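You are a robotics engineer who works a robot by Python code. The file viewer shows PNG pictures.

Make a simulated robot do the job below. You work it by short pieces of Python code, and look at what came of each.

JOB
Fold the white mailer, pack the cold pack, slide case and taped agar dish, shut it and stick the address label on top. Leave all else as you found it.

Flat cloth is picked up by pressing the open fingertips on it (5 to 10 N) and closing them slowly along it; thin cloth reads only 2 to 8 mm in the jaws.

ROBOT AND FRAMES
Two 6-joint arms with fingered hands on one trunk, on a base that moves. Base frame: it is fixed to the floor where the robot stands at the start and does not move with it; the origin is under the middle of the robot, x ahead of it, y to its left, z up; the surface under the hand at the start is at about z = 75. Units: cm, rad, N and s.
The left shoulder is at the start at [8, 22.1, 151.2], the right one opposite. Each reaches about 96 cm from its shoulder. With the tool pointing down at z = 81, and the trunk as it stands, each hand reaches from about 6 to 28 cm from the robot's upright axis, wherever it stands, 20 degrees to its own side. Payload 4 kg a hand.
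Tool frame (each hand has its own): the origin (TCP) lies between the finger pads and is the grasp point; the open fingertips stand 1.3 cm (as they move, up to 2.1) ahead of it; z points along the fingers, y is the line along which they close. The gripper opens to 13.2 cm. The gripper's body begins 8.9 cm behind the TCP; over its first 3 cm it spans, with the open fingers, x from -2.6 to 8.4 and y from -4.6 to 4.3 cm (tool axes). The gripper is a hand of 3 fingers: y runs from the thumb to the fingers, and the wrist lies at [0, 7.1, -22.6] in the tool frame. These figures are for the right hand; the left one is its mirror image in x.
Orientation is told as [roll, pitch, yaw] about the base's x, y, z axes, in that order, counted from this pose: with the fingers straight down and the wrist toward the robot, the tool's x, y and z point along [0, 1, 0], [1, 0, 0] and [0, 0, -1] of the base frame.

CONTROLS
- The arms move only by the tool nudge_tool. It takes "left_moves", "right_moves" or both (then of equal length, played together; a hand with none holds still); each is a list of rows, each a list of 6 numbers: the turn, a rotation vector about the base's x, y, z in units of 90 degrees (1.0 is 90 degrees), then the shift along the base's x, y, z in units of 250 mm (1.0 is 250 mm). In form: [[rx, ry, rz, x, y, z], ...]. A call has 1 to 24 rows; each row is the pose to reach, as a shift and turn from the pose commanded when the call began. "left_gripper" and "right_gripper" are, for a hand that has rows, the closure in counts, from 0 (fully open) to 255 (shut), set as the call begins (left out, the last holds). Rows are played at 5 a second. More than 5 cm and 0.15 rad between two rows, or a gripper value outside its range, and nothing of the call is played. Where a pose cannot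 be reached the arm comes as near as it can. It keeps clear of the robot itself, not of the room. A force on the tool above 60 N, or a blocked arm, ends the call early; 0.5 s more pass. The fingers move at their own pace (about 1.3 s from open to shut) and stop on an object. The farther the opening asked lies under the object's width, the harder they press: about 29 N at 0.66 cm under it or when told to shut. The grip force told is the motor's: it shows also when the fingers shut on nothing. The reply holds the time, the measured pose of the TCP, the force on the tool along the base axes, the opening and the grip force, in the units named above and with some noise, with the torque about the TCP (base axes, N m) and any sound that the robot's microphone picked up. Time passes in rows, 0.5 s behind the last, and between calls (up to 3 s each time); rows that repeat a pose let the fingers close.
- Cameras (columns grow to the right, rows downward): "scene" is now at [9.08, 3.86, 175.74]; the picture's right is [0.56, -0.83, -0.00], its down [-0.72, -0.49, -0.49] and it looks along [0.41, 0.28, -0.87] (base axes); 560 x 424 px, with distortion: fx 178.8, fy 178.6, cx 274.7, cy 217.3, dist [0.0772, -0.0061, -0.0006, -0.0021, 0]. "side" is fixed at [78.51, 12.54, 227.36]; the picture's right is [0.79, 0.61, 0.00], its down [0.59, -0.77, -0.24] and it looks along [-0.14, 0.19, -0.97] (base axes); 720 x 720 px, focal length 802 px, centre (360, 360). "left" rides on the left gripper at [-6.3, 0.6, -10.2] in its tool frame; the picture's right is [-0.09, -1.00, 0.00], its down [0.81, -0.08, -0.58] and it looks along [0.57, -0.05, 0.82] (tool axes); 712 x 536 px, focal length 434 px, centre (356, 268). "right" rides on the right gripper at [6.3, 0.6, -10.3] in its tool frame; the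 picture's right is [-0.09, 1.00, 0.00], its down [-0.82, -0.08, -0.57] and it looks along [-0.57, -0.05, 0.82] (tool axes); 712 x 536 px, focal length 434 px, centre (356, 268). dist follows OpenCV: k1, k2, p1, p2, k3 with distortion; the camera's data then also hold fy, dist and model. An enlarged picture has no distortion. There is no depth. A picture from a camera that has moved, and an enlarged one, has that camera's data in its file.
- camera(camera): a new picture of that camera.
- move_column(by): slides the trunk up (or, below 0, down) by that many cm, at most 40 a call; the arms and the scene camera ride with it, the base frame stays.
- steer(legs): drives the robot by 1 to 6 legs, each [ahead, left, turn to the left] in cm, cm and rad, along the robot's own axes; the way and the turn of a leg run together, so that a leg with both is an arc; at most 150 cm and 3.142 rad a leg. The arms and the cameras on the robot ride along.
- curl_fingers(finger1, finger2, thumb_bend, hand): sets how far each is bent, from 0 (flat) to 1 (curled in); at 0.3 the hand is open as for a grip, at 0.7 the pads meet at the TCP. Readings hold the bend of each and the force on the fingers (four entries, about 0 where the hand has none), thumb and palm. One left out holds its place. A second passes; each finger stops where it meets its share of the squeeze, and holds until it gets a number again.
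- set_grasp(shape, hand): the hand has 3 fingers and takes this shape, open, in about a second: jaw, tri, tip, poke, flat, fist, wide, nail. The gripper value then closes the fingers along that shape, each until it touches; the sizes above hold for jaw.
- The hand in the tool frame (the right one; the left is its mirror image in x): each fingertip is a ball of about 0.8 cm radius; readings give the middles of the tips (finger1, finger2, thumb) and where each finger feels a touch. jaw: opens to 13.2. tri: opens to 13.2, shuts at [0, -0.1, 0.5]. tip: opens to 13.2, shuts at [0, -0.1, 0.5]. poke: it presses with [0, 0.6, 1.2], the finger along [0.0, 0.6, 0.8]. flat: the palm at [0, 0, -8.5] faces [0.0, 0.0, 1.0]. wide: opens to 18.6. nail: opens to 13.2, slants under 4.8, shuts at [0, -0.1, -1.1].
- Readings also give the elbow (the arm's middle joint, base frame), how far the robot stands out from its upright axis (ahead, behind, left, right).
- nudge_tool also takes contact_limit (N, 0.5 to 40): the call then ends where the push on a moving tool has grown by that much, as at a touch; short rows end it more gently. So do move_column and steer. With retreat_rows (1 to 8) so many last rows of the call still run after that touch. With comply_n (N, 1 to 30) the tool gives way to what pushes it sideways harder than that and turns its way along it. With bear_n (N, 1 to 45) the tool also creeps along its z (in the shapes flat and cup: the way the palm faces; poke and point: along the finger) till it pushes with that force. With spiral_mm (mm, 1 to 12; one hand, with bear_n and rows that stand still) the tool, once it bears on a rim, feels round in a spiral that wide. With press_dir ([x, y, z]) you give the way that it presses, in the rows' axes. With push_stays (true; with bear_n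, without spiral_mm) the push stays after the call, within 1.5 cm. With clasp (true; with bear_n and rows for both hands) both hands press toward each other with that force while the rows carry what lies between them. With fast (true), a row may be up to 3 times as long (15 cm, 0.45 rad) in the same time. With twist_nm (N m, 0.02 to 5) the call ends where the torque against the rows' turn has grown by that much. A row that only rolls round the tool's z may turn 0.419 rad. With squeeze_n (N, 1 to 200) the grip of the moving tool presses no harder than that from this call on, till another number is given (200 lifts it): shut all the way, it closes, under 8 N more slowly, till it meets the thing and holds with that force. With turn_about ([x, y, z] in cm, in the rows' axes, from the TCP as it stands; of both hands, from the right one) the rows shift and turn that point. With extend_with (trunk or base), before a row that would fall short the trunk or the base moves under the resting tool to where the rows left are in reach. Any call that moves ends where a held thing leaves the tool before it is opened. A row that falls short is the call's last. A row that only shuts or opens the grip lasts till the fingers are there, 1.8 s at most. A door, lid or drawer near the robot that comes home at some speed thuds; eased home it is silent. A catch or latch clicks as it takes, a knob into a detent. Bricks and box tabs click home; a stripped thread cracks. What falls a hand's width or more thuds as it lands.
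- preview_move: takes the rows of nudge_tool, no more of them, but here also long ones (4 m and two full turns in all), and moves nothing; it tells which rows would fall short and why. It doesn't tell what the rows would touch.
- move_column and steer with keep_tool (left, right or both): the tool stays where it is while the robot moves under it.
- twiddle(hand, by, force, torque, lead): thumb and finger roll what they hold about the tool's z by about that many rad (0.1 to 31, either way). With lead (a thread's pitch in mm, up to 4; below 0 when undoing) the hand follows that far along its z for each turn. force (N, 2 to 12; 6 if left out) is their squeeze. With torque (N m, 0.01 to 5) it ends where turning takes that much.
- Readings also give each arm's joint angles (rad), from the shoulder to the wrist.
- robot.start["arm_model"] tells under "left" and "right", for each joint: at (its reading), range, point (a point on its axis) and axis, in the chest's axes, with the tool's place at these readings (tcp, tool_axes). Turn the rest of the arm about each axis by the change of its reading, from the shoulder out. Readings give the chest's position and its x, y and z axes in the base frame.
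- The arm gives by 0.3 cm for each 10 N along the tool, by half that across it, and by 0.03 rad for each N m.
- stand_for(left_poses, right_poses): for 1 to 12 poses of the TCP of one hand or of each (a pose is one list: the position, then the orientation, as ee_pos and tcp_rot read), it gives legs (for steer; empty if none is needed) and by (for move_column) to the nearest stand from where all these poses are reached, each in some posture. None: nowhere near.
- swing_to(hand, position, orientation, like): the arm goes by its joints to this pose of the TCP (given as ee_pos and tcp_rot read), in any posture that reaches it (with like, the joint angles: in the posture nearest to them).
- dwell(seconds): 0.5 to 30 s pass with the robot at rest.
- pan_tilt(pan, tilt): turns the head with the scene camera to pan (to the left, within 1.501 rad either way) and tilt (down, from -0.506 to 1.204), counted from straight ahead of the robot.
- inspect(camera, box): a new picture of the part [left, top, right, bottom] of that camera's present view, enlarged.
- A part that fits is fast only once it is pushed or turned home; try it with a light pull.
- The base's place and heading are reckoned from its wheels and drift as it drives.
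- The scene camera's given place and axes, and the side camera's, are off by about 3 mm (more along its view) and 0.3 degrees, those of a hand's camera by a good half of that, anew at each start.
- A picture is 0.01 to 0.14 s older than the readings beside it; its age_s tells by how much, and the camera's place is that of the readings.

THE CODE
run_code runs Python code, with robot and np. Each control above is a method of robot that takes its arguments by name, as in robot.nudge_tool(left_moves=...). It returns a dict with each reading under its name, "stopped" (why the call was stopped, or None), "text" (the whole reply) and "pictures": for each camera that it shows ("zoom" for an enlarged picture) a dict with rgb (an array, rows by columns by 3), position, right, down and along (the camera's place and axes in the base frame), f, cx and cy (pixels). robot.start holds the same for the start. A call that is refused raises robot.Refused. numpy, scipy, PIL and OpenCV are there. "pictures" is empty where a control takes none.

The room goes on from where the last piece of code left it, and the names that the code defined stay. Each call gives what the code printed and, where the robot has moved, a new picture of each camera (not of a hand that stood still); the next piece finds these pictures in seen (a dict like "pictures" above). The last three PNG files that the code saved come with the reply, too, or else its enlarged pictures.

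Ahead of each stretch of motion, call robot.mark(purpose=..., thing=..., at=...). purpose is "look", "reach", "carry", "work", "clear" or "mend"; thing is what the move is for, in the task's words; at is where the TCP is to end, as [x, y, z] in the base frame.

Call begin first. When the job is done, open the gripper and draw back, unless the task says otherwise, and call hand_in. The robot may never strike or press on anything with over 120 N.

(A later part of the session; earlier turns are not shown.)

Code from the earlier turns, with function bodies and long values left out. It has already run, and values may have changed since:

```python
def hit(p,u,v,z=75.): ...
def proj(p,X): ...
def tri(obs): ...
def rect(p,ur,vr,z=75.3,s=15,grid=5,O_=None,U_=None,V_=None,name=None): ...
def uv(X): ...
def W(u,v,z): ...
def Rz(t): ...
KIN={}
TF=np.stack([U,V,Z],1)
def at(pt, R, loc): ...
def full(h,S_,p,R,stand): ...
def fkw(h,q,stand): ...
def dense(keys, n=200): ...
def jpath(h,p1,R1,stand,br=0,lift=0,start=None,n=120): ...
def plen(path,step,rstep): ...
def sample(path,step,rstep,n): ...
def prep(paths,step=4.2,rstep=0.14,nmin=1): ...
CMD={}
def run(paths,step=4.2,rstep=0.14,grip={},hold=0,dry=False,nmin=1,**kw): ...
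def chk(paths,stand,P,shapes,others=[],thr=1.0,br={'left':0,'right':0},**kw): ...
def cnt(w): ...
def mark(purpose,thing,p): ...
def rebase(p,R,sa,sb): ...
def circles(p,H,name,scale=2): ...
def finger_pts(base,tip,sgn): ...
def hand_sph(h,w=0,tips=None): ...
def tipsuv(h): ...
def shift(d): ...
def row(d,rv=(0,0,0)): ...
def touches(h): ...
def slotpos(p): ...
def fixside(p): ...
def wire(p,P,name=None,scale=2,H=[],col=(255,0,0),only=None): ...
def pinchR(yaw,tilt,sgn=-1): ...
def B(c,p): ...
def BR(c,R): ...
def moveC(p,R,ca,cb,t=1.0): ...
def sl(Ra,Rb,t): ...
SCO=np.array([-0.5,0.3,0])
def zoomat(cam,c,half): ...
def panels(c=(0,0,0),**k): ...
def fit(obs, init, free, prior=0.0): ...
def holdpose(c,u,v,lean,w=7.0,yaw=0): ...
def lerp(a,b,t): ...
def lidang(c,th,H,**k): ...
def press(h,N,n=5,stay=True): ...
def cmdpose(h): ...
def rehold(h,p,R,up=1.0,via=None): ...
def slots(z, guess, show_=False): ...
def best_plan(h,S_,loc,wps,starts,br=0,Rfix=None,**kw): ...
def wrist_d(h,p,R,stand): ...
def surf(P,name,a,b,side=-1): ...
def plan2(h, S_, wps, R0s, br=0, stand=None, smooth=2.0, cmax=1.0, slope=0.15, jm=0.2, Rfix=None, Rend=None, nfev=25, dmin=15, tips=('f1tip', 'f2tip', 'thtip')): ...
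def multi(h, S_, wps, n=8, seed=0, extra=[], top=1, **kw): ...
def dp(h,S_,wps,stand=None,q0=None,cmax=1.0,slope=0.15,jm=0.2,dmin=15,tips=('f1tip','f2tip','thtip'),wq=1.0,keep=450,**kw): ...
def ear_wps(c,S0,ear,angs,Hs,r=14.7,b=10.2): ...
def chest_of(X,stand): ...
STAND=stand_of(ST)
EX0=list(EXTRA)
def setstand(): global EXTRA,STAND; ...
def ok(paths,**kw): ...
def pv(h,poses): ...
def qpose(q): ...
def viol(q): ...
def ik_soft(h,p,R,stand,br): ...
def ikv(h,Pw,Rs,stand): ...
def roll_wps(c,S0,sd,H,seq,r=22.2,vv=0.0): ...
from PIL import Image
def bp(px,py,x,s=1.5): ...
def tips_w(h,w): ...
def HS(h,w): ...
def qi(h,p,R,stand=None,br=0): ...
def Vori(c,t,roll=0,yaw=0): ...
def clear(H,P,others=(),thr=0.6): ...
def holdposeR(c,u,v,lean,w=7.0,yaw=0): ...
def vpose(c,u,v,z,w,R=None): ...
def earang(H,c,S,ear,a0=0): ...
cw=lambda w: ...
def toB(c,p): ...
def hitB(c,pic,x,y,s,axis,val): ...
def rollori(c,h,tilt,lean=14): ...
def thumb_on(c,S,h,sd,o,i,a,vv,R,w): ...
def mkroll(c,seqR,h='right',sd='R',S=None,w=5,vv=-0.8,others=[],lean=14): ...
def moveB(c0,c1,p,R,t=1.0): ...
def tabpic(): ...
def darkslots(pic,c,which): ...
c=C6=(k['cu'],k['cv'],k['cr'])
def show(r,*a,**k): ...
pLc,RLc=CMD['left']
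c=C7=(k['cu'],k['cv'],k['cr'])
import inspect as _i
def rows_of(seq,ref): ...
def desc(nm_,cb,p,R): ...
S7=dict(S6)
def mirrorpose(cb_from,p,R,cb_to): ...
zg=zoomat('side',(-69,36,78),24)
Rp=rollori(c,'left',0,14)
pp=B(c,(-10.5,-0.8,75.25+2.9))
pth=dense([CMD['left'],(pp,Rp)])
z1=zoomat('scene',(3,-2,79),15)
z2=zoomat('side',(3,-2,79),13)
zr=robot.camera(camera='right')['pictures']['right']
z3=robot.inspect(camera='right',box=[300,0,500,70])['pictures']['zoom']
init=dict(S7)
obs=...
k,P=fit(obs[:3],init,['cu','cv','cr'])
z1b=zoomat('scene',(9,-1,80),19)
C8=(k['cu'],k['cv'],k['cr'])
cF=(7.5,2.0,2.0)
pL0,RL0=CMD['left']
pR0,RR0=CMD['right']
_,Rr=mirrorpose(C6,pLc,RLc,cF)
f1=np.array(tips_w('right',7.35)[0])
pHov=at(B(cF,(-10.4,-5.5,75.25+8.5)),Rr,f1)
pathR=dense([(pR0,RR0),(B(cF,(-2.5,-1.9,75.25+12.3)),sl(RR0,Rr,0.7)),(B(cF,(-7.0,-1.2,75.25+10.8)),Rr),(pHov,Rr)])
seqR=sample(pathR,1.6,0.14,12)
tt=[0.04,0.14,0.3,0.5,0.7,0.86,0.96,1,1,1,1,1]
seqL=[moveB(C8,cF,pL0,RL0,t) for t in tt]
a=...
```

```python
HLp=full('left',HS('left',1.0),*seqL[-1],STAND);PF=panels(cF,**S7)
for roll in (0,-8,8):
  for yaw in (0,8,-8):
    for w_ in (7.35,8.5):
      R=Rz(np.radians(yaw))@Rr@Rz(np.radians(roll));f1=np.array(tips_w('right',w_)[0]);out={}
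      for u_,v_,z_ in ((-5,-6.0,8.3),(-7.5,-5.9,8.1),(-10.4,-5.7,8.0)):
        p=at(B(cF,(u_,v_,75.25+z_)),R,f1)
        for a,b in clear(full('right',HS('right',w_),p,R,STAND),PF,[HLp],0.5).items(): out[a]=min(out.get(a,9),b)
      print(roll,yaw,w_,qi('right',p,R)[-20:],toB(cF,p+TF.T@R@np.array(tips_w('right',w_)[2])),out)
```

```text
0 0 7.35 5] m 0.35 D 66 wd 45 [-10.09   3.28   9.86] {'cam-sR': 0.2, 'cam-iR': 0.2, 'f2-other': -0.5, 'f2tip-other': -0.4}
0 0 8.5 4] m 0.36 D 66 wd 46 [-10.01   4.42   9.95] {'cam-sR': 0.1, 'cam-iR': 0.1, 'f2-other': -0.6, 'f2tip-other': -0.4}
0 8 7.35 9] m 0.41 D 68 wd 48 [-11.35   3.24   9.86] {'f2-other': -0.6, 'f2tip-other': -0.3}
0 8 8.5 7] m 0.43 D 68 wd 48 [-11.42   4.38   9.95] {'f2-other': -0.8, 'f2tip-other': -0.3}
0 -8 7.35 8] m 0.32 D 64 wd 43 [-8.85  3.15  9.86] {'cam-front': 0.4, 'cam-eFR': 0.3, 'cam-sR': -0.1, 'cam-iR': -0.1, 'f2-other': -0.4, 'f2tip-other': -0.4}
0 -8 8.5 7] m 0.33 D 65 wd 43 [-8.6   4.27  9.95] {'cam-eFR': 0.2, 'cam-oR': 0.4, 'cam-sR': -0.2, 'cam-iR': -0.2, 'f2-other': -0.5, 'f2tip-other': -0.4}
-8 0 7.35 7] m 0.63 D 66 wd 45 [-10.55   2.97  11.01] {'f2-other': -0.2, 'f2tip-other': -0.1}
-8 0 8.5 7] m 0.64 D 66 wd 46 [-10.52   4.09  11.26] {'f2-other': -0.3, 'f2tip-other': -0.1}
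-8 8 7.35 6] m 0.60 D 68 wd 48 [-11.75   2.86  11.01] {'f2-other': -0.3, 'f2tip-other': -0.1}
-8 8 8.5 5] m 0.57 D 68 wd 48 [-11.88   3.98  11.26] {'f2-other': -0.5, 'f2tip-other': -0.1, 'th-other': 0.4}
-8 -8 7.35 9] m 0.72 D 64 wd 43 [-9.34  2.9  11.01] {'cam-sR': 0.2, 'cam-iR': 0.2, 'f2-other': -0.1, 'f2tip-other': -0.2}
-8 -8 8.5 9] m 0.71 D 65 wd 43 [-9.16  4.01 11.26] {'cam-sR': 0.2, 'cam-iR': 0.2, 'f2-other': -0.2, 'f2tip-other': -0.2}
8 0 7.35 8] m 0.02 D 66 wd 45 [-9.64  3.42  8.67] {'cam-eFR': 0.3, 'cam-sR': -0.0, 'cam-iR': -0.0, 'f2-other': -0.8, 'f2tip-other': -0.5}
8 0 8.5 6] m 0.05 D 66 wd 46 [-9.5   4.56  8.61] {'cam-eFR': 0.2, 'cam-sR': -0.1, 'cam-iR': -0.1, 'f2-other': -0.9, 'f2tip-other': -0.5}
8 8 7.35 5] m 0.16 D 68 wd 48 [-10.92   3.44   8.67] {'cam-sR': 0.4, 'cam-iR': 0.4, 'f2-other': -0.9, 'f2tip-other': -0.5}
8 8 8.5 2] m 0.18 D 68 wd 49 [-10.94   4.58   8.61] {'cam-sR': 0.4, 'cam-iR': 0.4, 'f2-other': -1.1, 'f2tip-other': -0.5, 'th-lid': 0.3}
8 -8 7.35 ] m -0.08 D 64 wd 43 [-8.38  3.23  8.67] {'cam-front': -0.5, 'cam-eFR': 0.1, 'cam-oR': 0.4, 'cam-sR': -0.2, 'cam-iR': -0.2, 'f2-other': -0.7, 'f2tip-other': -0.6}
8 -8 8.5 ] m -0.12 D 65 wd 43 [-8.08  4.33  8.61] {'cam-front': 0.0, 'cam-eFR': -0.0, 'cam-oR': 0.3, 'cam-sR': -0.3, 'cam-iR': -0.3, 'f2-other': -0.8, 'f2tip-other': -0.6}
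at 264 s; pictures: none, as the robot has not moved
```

```python
Rr2=Rz(np.radians(3))@Rr@Rz(np.radians(-6));f1=np.array(tips_w('right',7.35)[0])
kp=lambda u_,v_,z_,R:(at(B(cF,(u_,v_,75.25+z_)),R,f1),R)
pathR=dense([(pR0,RR0),kp(-2.5,-6.6,10.2,sl(RR0,Rr2,0.7)),kp(-6.0,-6.4,8.8,Rr2),kp(-8.3,-6.0,8.15,Rr2),kp(-10.4,-5.7,8.0,Rr2)])
seqR=sample(pathR,1.6,0.14,12);bad=0
for t,a,b in zip(tt,seqL,seqR):
    cc=np.array(C8)+(np.array(cF)-np.array(C8))*t
    d=clear(full('right',HS('right',7.35),*b,STAND),panels(cc,**S7),[full('left',HS('left',1.0),*a,STAND)],0.6);print(toB(cc,b[0]),d)
    bad+=any(v<(-0.6 if 'other' in k_ else 0.1) for k_,v in d.items())
def play(seq,ref,grip={},**kw):
    a={h+'_moves':rows_of(seq[h],ref[h]) for h in seq}
    for h,g in grip.items(): a[h+'_gripper']=int(g)
    r=robot.nudge_tool(**a,**kw);show(r)
    for h in seq:
        if r['stopped']: CMD.pop(h,None)
        else: CMD[h]=seq[h][-1]
    return r
if not bad:
    mark('carry','the mailer',seqL[-1][0])
    r=play({'left':seqL,'right':seqR},{'left':(pL0,RL0),'right':(pR0,RR0)})
    touches('left');touches('right');print([toB(cF,t) for t in tipsuv('right')])
    z1=zoomat('scene',(5,1,80),17);Image.fromarray(z1['rgb'].astype(np.uint8)).resize((1120,840),Image.LANCZOS).save('a.png')
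```

```text
[ 1.05 -1.51 13.53] {}
[ 0.04 -1.14 13.43] {}
[-0.9  -1.07 13.24] {}
[-1.78 -1.25 12.98] {}
[-2.67 -1.58 12.67] {}
[-3.63 -1.92 12.29] {}
[-4.61 -2.17 11.64] {}
[-5.72 -2.21 10.98] {'f2tip-other': 0.6}
[-7.   -2.02 10.51] {'f2-other': 0.4, 'f2tip-other': 0.1}
[-8.32 -1.78 10.2 ] {'f2-other': -0.0, 'f2tip-other': -0.1}
[-9.68 -1.57 10.08] {'f2-other': -0.2, 'f2tip-other': -0.1}
[-10.43  -1.47  10.05] {'f1tip-sL': 0.6, 'f1tip-iL': 0.6, 'f2-other': -0.3, 'f2tip-other': -0.2}
t 267.0 stopped: None | base [41.9, -52.79, 0.839] chest [42.06, -52.84, 139.97]
  left uvz [-3.84  0.52 78.11] z [-0.01  0.24 -0.97] y [-1.   -0.04  0.  ] F [-2.1  0.3 -0.1] w 1.18 g 19.5 ff [7.0, 8.8, 0.0, 0.0, 14.1, 0.0]
  right uvz [-2.72 -0.06 84.63] z [-0.94  0.01 -0.34] y [ 0.05 -0.98 -0.18] F [ 1.92 -0.85  0.9 ] w 7.43 g 0.2 ff [1.7, 0.1, 0.1, 0.1, 0.0, 0.1]
  >> left joints allow a turn about the tool's z of: [4.712, -1.222]
  >> right joints allow a turn about the tool's z of: [0.0, -0.873]
   touch left [-1.15 -0.36  0.33] rel [ 0.05 -0.49 -0.09] 0.5 at [-3.52  1.72 78.06]
   touch left [ 1.21 -0.21  0.34] rel [-0.01 -0.61 -0.06] 0.61 at [-3.59 -0.57 77.49]
   touch left [-0.16 -1.23  0.24] rel [-0.17  0.54  0.05] 0.57 at [-2.62  0.77 77.91]
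   touch right [1.38 4.57 1.53] rel [0.21 0.17 0.97] 1.01 at [-3.44 -4.28 82.02]
[array([-10.32,  -5.81,   7.33]), array([-11.2 ,  -6.32,   9.4 ]), array([-10.82,   2.76,  10.01])]
at 267 s; pictures: scene, right, left, side, a.png
```

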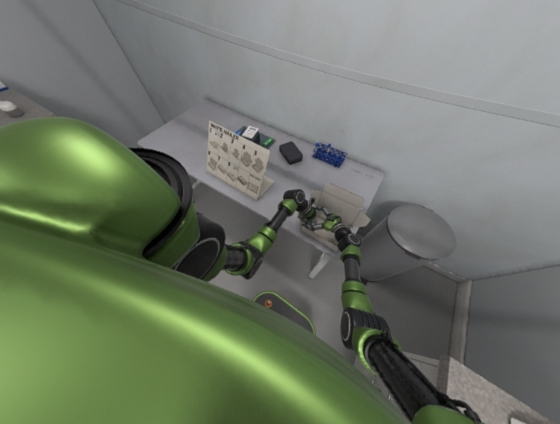

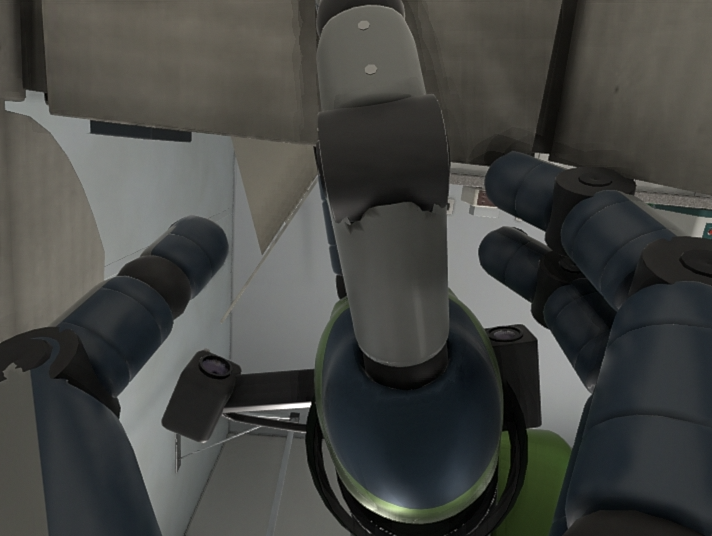

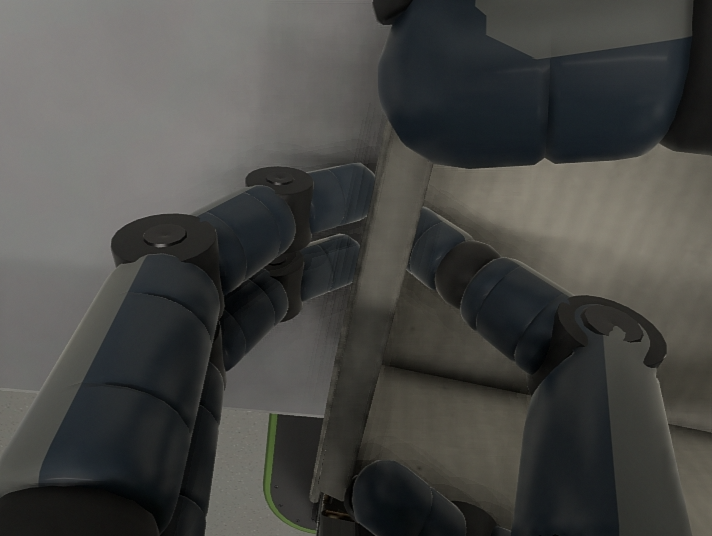

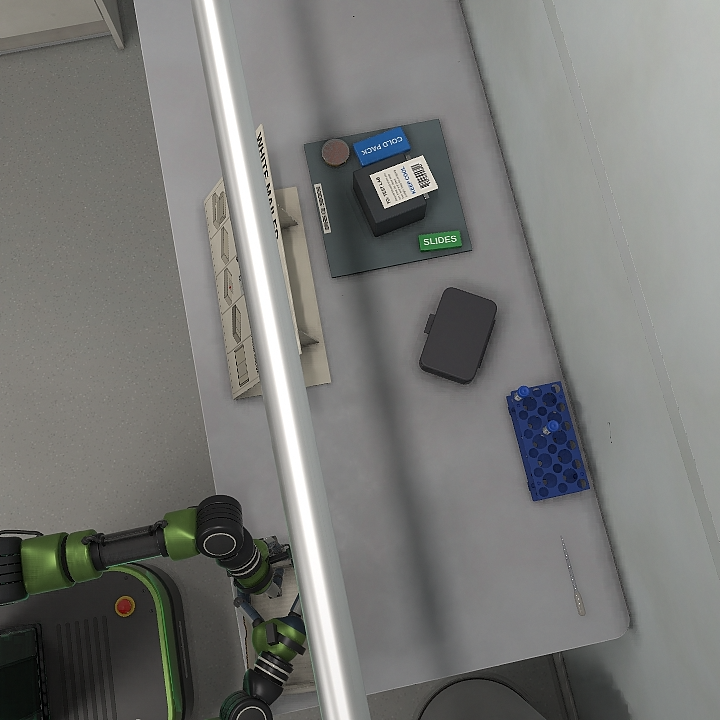

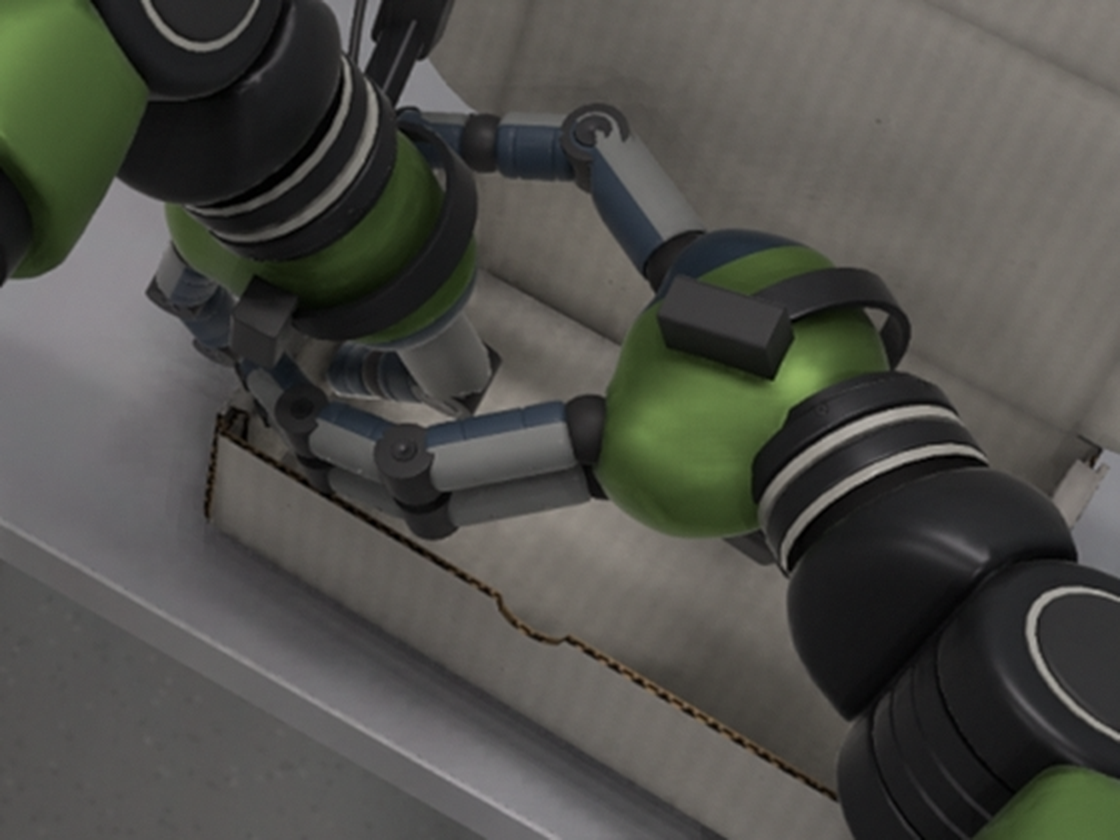

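```python
def sync(h):
    CMD[h]=cmdpose(h);return CMD[h]
pR0,RR0=sync('right')
pth=dense([(pR0,RR0),(pR0+np.array([0.0,0.05,0.55]),RR0),(pR0+np.array([-0.5,0.25,0.62]),RR0),(pR0+np.array([-0.85,0.35,0.45]),RR0)])
mark('mend','top of the left inner wall',pth[-1][0])
r=run({'right':pth},step=0.45)
touches('right');touches('left');print([toB(cF,t) for t in tipsuv('right')])
zl=robot.camera(camera='left')['pictures']['left']
z3=robot.inspect(camera='left',box=[250,380,460,536])['pictures']['zoom'];Image.fromarray(np.clip(z3['rgb']*1.8,0,255).astype(np.uint8)).save('a.png')
```

```text
t 268.4 stopped: None | base [41.9, -52.79, 0.839] chest [42.05, -52.83, 139.97]
  left uvz [-3.81  0.53 78.13] z [-0.01  0.24 -0.97] y [-1.   -0.04  0.  ] F [ 0.75 -0.41  0.4 ] w 1.21 g 20.0 ff [7.6, 7.5, 0.1, 0.0, 15.1, 0.0]
  right uvz [-3.62  0.45 85.25] z [-0.94  0.01 -0.34] y [ 0.05 -0.98 -0.18] F [-0.43 -0.11 -0.2 ] w 7.44 g 0.0 ff [0.0, 0.0, 0.1, 0.0, 0.0, 0.0]
  >> right joints allow a turn about the tool's z of: [0.0, -0.873]
   touch left [-1.1  -0.41  0.31] rel [ 0.04 -0.53  0.04] 0.53 at [-3.44  1.68 78.09]
   touch left [ 1.2  -0.31  0.23] rel [-0.04 -0.67 -0.07] 0.67 at [-3.46 -0.57 77.62]
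   touch left [ 0.06 -1.33  0.25] rel [0.06 0.6  0.11] 0.61 at [-2.48  0.58 77.87]
[array([-11.21,  -5.26,   8.  ]), array([-12.09,  -5.77,  10.02]), array([-11.7 ,   3.31,  10.62])]
at 268 s; pictures: scene, right, side, a.png
```

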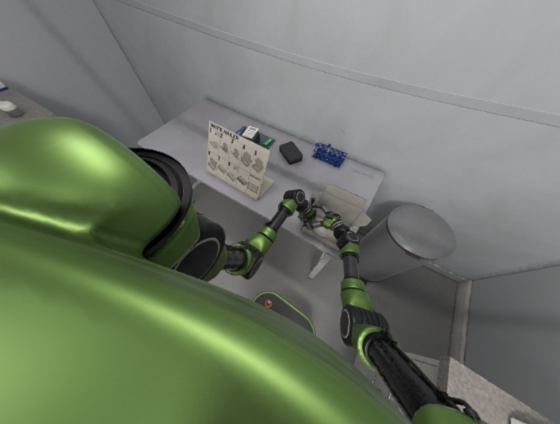

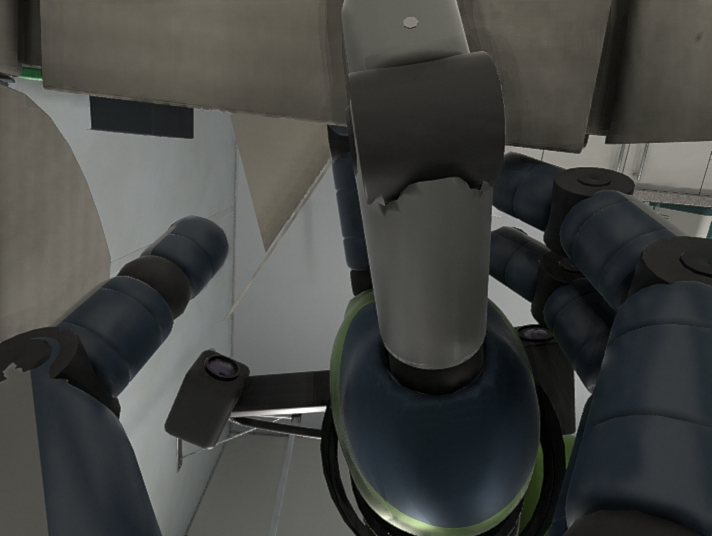

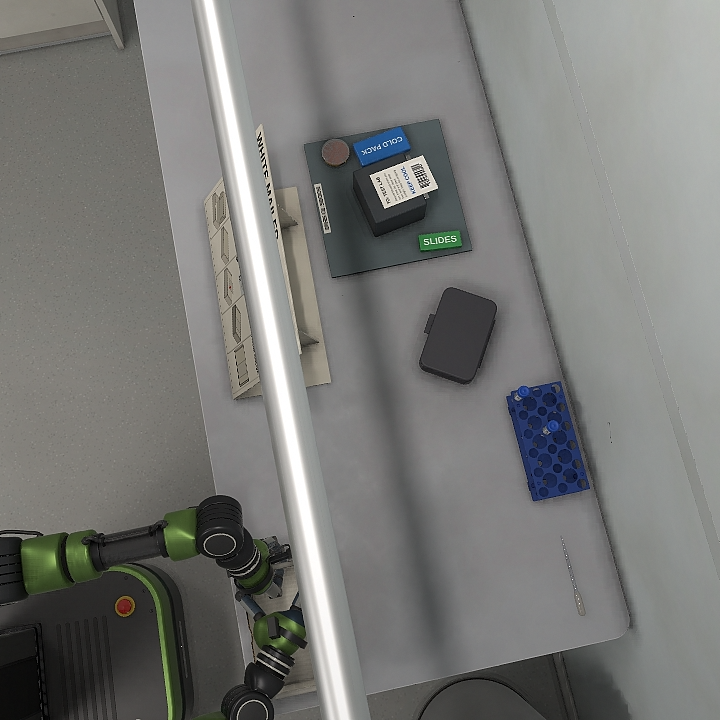

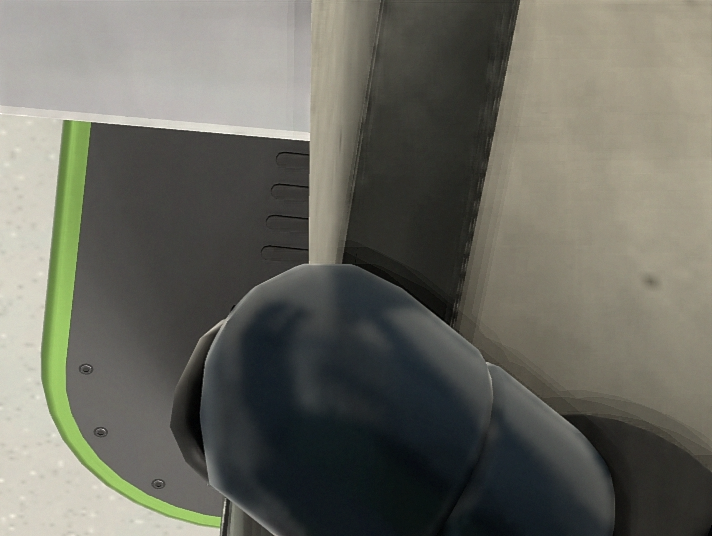

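```python
pR0,RR0=sync('right')
mark('work','top of the left inner wall',pR0+np.array([0.4,0,-1.5]))
r=robot.nudge_tool(right_moves=[row((0.3,0,-0.25)),row((0.4,0,-0.55)),row((0.4,0,-0.8)),row((0.4,0,-1.05))],squeeze_n=200);show(r);touches('right')
Fz=r['right_ft_force'][2]
print([toB(cF,t) for t in tipsuv('right')])
```

```text
t 269.7 stopped: None | base [41.9, -52.79, 0.839] chest [42.02, -52.89, 139.98]
  left uvz [-3.71  0.6  78.08] z [-0.01  0.24 -0.97] y [-1.   -0.04  0.  ] F [0.09 2.19 0.4 ] w 1.21 g 20.0 ff [7.8, 6.5, 0.1, 0.0, 14.4, 0.0]
  right uvz [-3.32  0.41 84.48] z [-0.94  0.01 -0.34] y [ 0.05 -0.98 -0.17] F [-2.15 -0.26  9.3 ] w 7.43 g 0.1 ff [8.5, 0.1, 0.0, 0.0, 0.0, 0.0]
  >> right joints allow a turn about the tool's z of: [0.0, -0.698]
   touch right [1.67 4.72 0.28] rel [ 0.47  0.23 -0.23] 0.57 at [-2.79 -3.94 82.04]
[array([-10.87,  -5.42,   7.19]), array([-11.79,  -5.83,   9.29]), array([-11.39,   3.26,   9.82])]
at 270 s; pictures: scene, right, side
```

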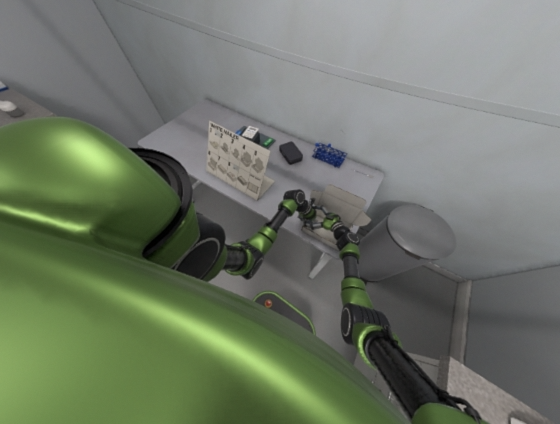

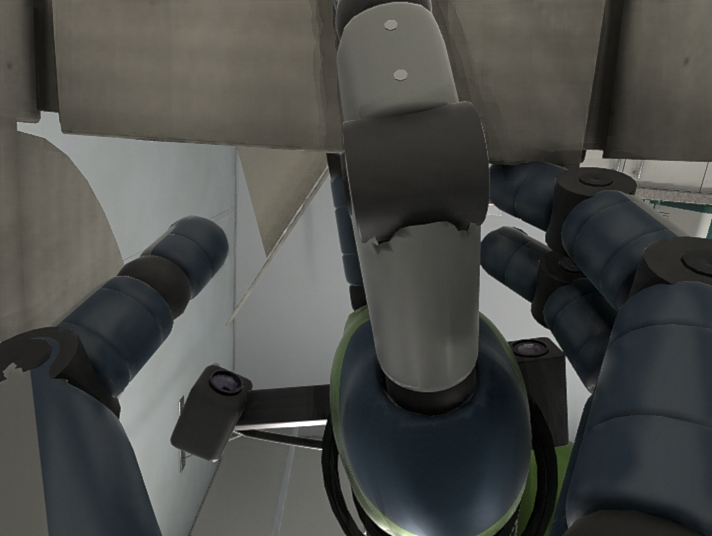

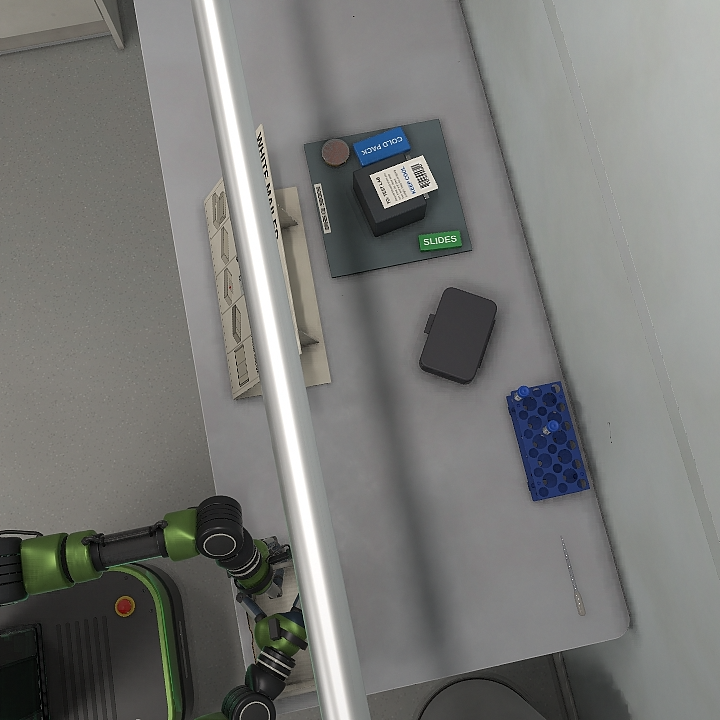

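```python
r=robot.nudge_tool(left_moves=[row((0,0,0))]*2,left_gripper=255,squeeze_n=4);show(r)
r=robot.nudge_tool(right_moves=[row((0,0,-d)) for d in (0.25,0.5,0.75,1.0,1.2)],squeeze_n=200);show(r);touches('right')
print([toB(cF,t) for t in tipsuv('right')])
```

```text
t 270.7 stopped: None | base [41.9, -52.79, 0.839] chest [42.02, -52.88, 139.98]
  left uvz [-3.81  0.56 78.12] z [-0.01  0.24 -0.97] y [-1.   -0.04  0.  ] F [-0.11  0.43  0.4 ] w 1.01 g 4.6 ff [1.4, 1.5, 0.1, 0.0, 2.7, 0.0]
  right uvz [-3.26  0.36 84.32] z [-0.94  0.01 -0.34] y [ 0.05 -0.98 -0.17] F [-1.11  0.37  7.5 ] w 7.37 g 0.1 ff [7.3, 0.0, 0.1, 0.0, 0.1, 0.0]
  >> left joints allow a turn about the tool's z of: [4.712, -1.222]
t 272.1 stopped: None | base [41.9, -52.8, 0.839] chest [41.88, -53.24, 140.07]
  left uvz [-3.76  0.5  78.34] z [-0.01  0.24 -0.97] y [-1.   -0.04  0.  ] F [-1.57  0.76  0.3 ] w 0.88 g 4.3 ff [1.4, 1.7, 0.0, 0.0, 2.1, 0.1]
  right uvz [-3.38  0.73 84.05] z [-0.94  0.   -0.33] y [ 0.05 -0.99 -0.15] F [ 0.16 -3.56 29.4 ] w 7.36 g 0.1 ff [29.3, 0.0, 0.0, 0.1, 0.0, 0.0]
  >> right joints allow a turn about the tool's z of: [0.175, -0.524]
  >> heard: click, click
  SOUND heard click, click
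  SOUND> heard: click, click
   touch right [1.65 4.58 0.38] rel [ 0.46  0.12 -0.16] 0.5 at [-2.98 -3.53 81.7 ]
[array([-10.97,  -5.11,   6.85]), array([-11.84,  -5.5 ,   8.96]), array([-11.43,   3.6 ,   9.31])]
at 272 s; pictures: scene, left, side
```

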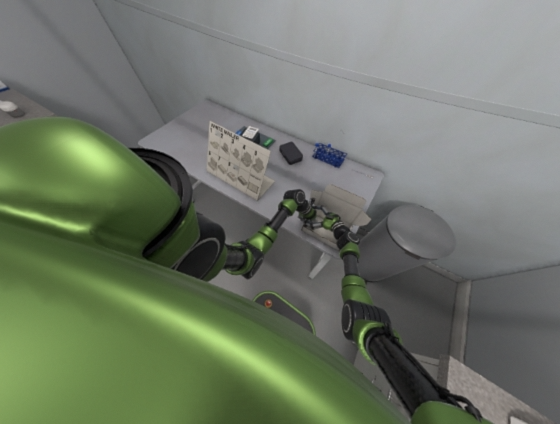

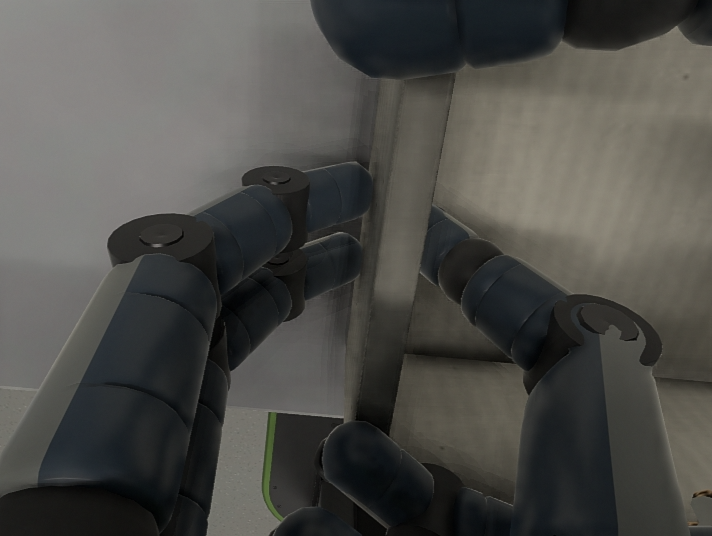

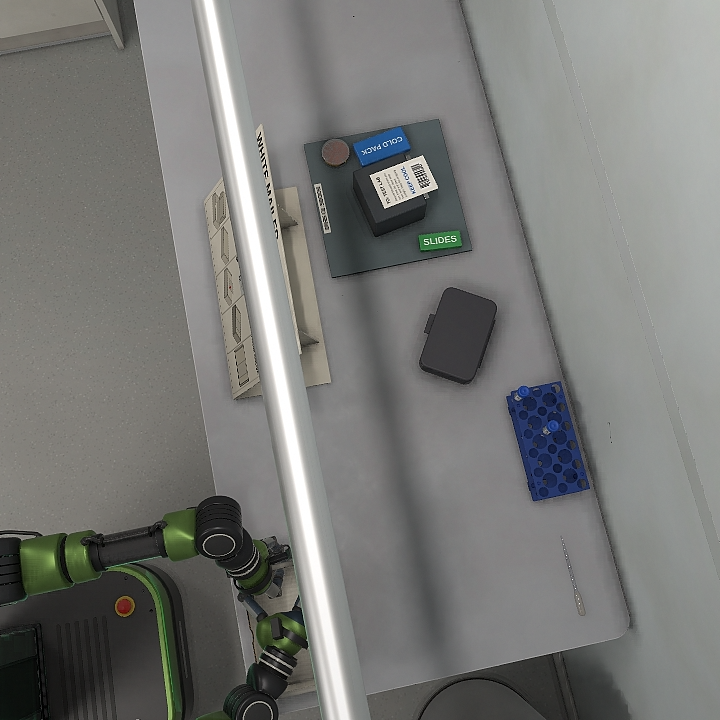

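```python
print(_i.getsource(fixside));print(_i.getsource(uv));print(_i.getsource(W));print(SCO)
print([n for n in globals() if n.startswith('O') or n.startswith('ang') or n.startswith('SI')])
ps_=fixside(robot.camera(camera='side')['pictures']['side'])
rect(ps_,(-95,30),(-15,65),z=75.1,s=9,grid=10,name='a.png')
zsg=zoomat('scene',(-57,5,88),27);Image.fromarray(zsg['rgb'].astype(np.uint8)).resize((1120,840),Image.LANCZOS).save('b.png')
zsc=zoomat('scene',(-66,40,80),22);Image.fromarray(zsc['rgb'].astype(np.uint8)).resize((1120,840),Image.LANCZOS).save('c.png')
```

```text
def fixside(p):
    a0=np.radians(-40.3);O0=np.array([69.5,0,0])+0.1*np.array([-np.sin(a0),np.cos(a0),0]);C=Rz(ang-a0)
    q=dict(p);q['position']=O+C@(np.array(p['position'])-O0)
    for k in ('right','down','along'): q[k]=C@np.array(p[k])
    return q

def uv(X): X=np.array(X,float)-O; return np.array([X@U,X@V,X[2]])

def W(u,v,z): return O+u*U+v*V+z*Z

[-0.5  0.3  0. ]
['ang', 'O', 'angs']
at 272 s; pictures: a.png, b.png, c.png
```

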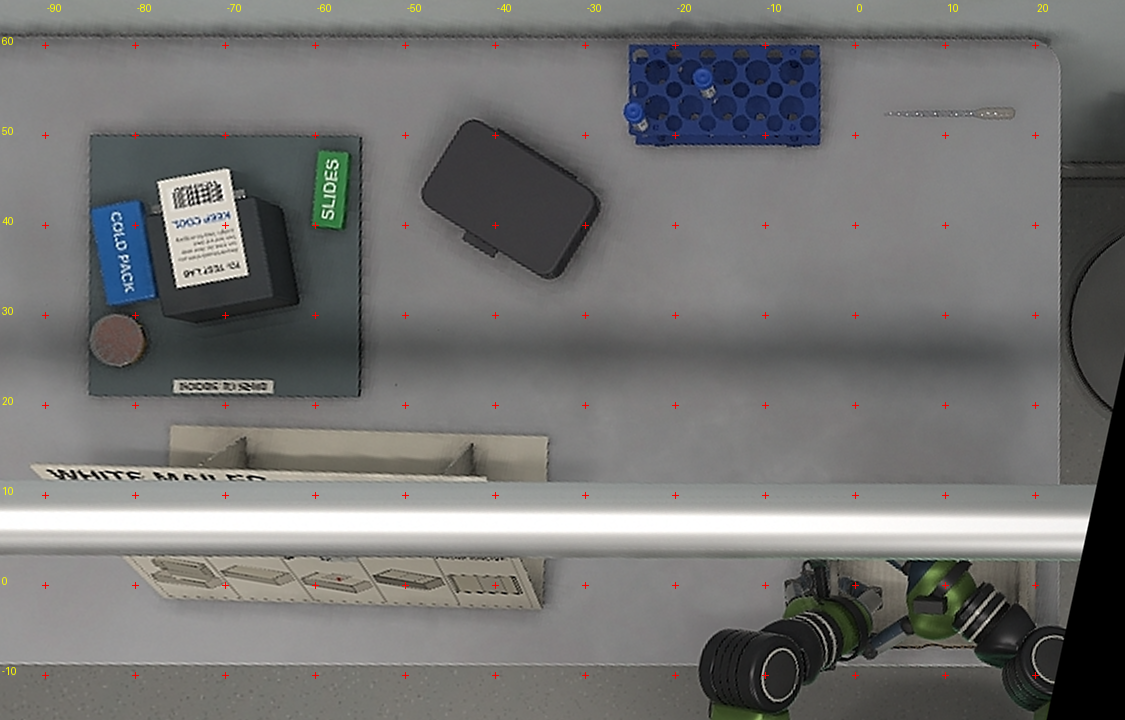

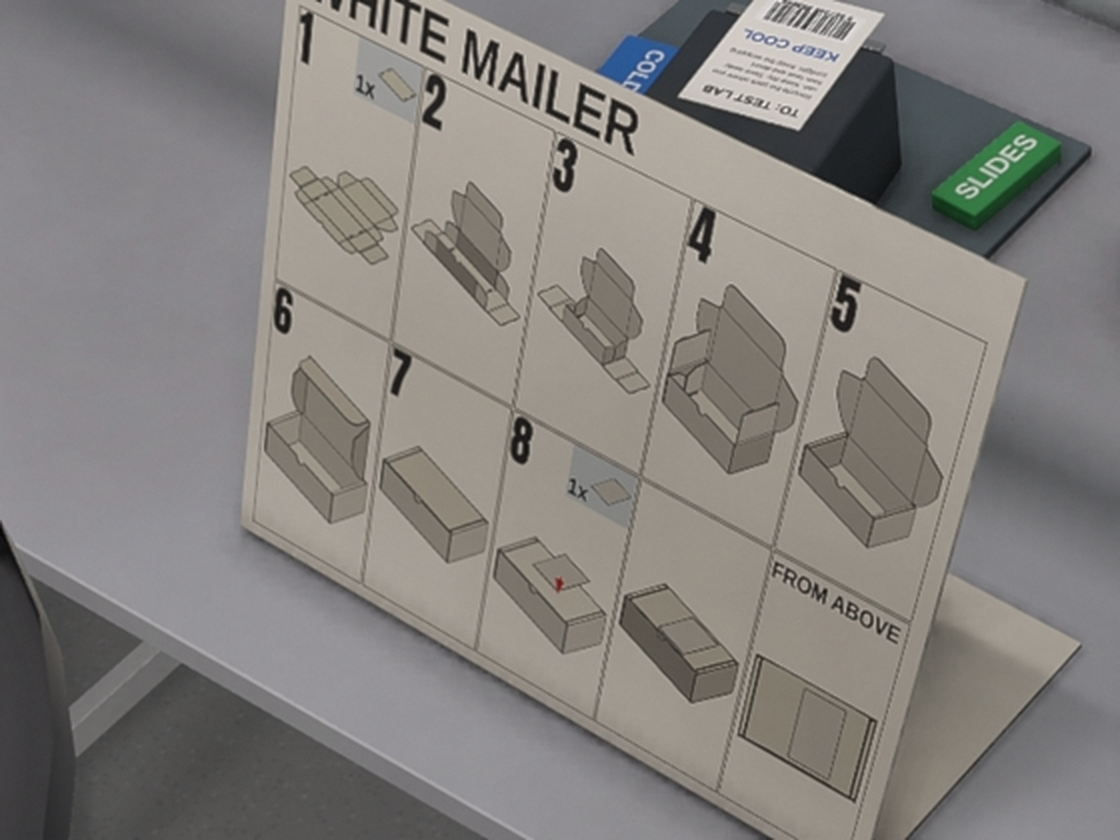

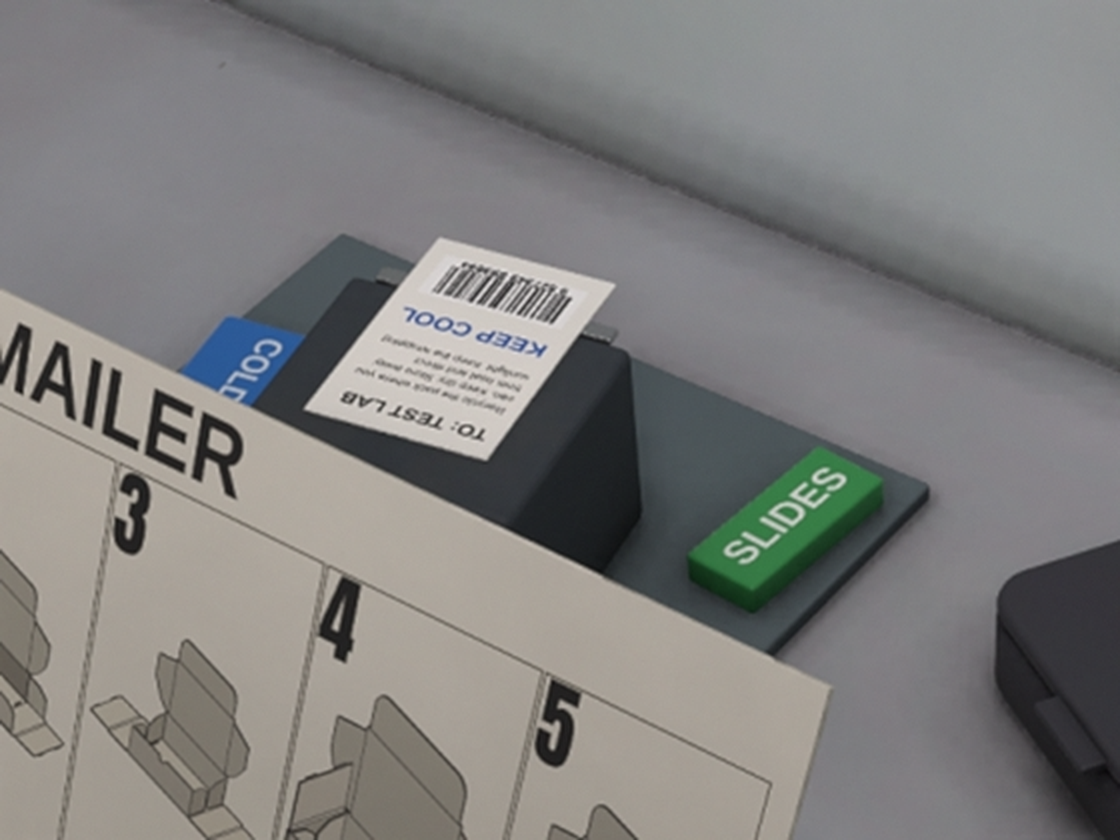

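```python
def T2(a,b,nm):
    X,e=tri([(zg,a[0]/1.5-0.5,a[1]/1.5-0.5),(zsc,b[0]/2-0.5,b[1]/2-0.5)]);print(nm,uv(X),e);return uv(X)
T2((912,795),(929,488),'mat FR');T2((762,200),(343,235),'mat FL')
LBL=[T2((447,453),(305,411),'lab NL'),T2((688,366),(440,238),'lab FL'),T2((759,514),(615,283),'lab FR'),T2((516,606),(488,460),'lab NR')]
T2((706,582),(628,355),'blk FR top');T2((695,650),(641,512),'blk FR bot');T2((603,357),(352,283),'blk FL top')
T2((719,560),(616,332),'bar R far');T2((628,361),(381,268),'bar L far')
for a,b in zip([(668,728),(855,706),(864,772),(678,796)],[(688,556),(822,448),(883,480),(752,590)]): T2(a,b,'slide')
T2((589,235),(228,318),'cold FL')
def H1(x,y,z): return uv(hit(zg,x/1.5-0.5,y/1.5-0.5,z))
print('mat',[H1(*q,75.5) for q in [(150,315),(762,200),(912,795),(276,920)]])
print('blk bot',[H1(*q,75.5) for q in [(372,520),(474,736),(695,650)]])
for z in (83,84,85): print('blk top',z,[H1(*q,z) for q in [(372,440),(478,672),(706,582),(603,357)]])
print('cold bot',[H1(*q,75.5) for q in [(630,344),(414,421),(372,328)]])
for z in (77,77.5,78): print('cold top',z,[H1(*q,z) for q in [(373,313),(589,235),(634,328),(415,410)]])
print('dish',H1(293,346,77),H1(231,346,77),H1(355,346,77))
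zz=zoomat('side',(-80,33,77),11);Image.fromarray(zz['rgb'].astype(np.uint8)).resize((1080,1080),Image.LANCZOS).save('a.png')
```

```text
mat FR [-55.23  49.77  75.17] [0.37, 0.37]
mat FL [-85.27  50.09  74.97] [0.31, 0.31]
lab NL [-71.84  32.16  82.9 ] [0.2, 0.2]
lab FL [-73.79  43.27  82.86] [0.3, 0.3]
lab FR [-66.36  44.65  82.93] [0.35, 0.35]
lab NR [-64.24  33.5   83.05] [0.27, 0.27]
blk FR top [-63.84  41.79  82.56] [0.27, 0.27]
blk FR bot [-63.79  41.82  75.59] [0.32, 0.32]
blk FL top [-75.37  39.79  82.33] [0.41, 0.41]
bar R far [-64.76  42.51  82.71] [0.38, 0.38]
bar L far [-74.74  40.79  82.65] [0.36, 0.36]
slide [-59.96  39.64  76.64] [0.29, 0.29]
slide [-59.3   48.03  76.46] [0.28, 0.28]
slide [-56.16  47.67  76.52] [0.28, 0.28]
slide [-56.73  39.35  76.67] [0.29, 0.29]
cold FL [-84.4   41.58  76.39] [0.3, 0.3]
mat [array([-84.84,  21.24,  75.5 ]), array([-84.67,  50.08,  75.5 ]), array([-54.75,  49.81,  75.5 ]), array([-54.92,  21.01,  75.5 ])]
blk bot [array([-72.72,  29.1 ,  75.5 ]), array([-61.55,  31.38,  75.5 ]), array([-63.51,  41.96,  75.5 ])]
blk top 83 [array([-72.87,  29.19,  83.  ]), array([-61.38,  31.38,  83.  ]), array([-63.38,  41.81,  83.  ]), array([-74.62,  39.84,  83.  ])]
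blk top 84 [array([-72.37,  29.1 ,  84.  ]), array([-60.97,  31.27,  84.  ]), array([-62.95,  41.63,  84.  ]), array([-74.11,  39.67,  84.  ])]
blk top 85 [array([-71.87,  29.  ,  85.  ]), array([-60.55,  31.15,  85.  ]), array([-62.52,  41.45,  85.  ]), array([-73.6,  39.5,  85. ])]
cold bot [array([-78.81,  42.47,  75.5 ]), array([-77.11,  31.98,  75.5 ]), array([-82.07,  31.08,  75.5 ])]
cold top 77 [array([-82.  ,  31.12,  77.  ]), array([-83.77,  41.59,  77.  ]), array([-78.78,  42.56,  77.  ]), array([-76.88,  31.98,  77.  ])]
cold top 77.5 [array([-81.73,  31.07,  77.5 ]), array([-83.5,  41.5,  77.5]), array([-78.53,  42.47,  77.5 ]), array([-76.63,  31.92,  77.5 ])]
cold top 78 [array([-81.46,  31.02,  78.  ]), array([-83.22,  41.42,  78.  ]), array([-78.27,  42.38,  78.  ]), array([-76.38,  31.87,  78.  ])]
dish [-81.14  27.23  77.  ] [-81.73  24.48  77.  ] [-80.56  29.98  77.  ]
at 272 s; pictures: a.png
```

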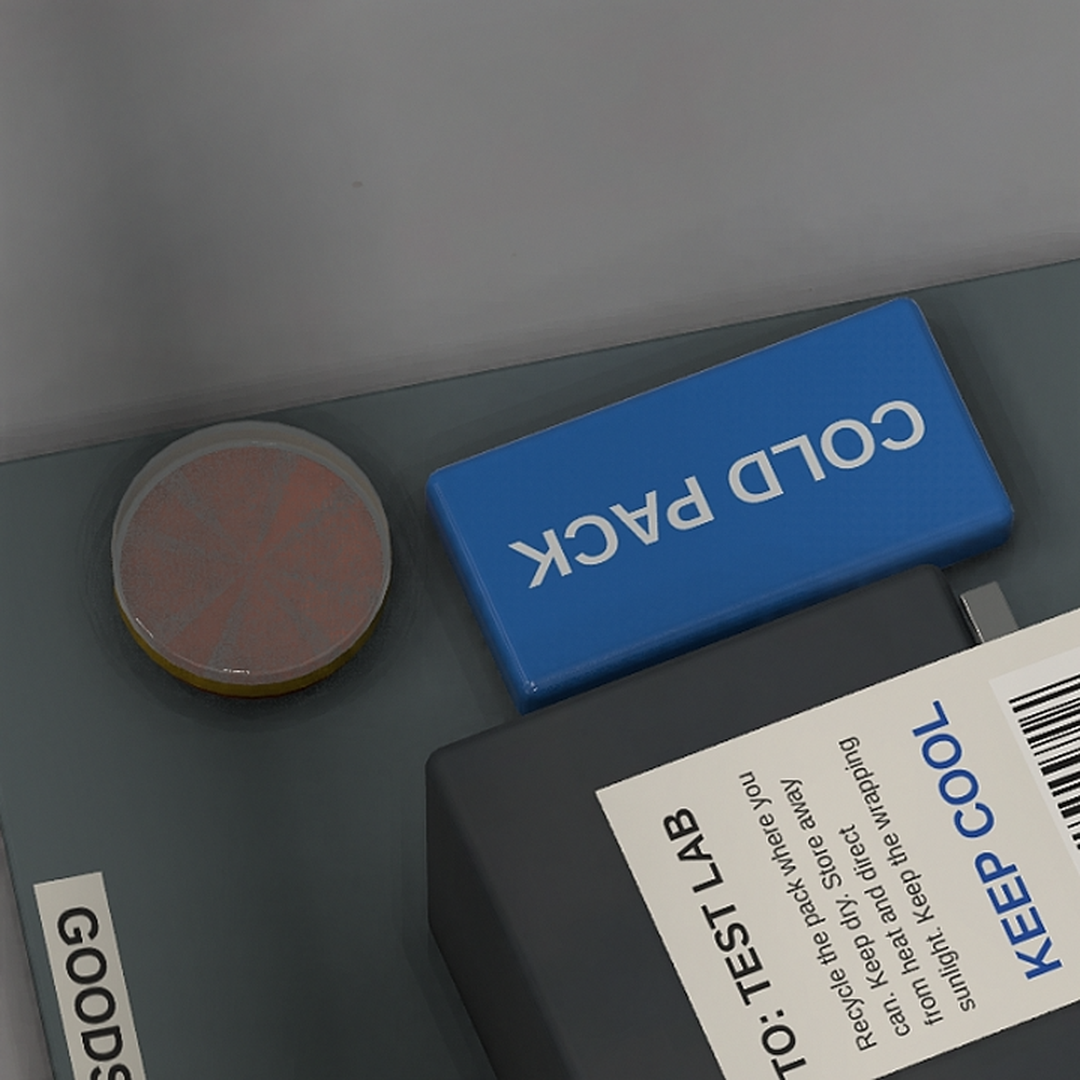

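```python
print('side cam',uv(ps_['position']))
def sidepix(u_,v_): return proj(ps_,W(u_,v_,75.1))[0]
X,e=tri([(ps_,*sidepix(-41,12.0)),(zsg,1026/2-.5,278/2-.5)]);print('sign top right',uv(X),e)
for z in (100,102,104): print(z,uv(hit(ps_,*sidepix(-91.6,13.4),z)),uv(hit(ps_,*sidepix(-41,12.0),z)),uv(hit(zsg,1026/2-.5,278/2-.5,z)))
print('sign bottom left',uv(hit(zsg,243/2,527/2,75.1)))
print(EX0)
print(KIN['left']['S'],KIN['left']['E'],KIN['left']['F'],KIN['left']['wt'])
zk=zoomat('scene',(-38,42,78),16);Image.fromarray(zk['rgb'].astype(np.uint8)).resize((1120,840),Image.LANCZOS).save('a.png')
```

```text
side cam [ -1.24  15.29 227.36]
sign top right [-34.45  12.43 101.55] [0.37, 0.37]
100 [-76.83  13.71 100.  ] [-34.5   12.54 100.  ] [-35.89  13.89 100.  ]
102 [-75.65  13.73 102.  ] [-33.98  12.58 102.  ] [-34.54  11.95 102.  ]
104 [-74.46  13.76 104.  ] [-33.46  12.63 104.  ] [-33.19  10.   104.  ]
sign bottom left [-77.2   -1.31  75.1 ]
[([36, 18, 0], [70, 52, 71.5]), ([-80, -3, 75], [-33, 18, 101]), ([-200, 61, 0], [100, 70, 200])]
[ 7.48 21.95  0.06] [  3.92   0.04 -37.49] [ -3.67   0.02 -34.22] [  0.     7.07 -22.57]
at 272 s; pictures: a.png
```

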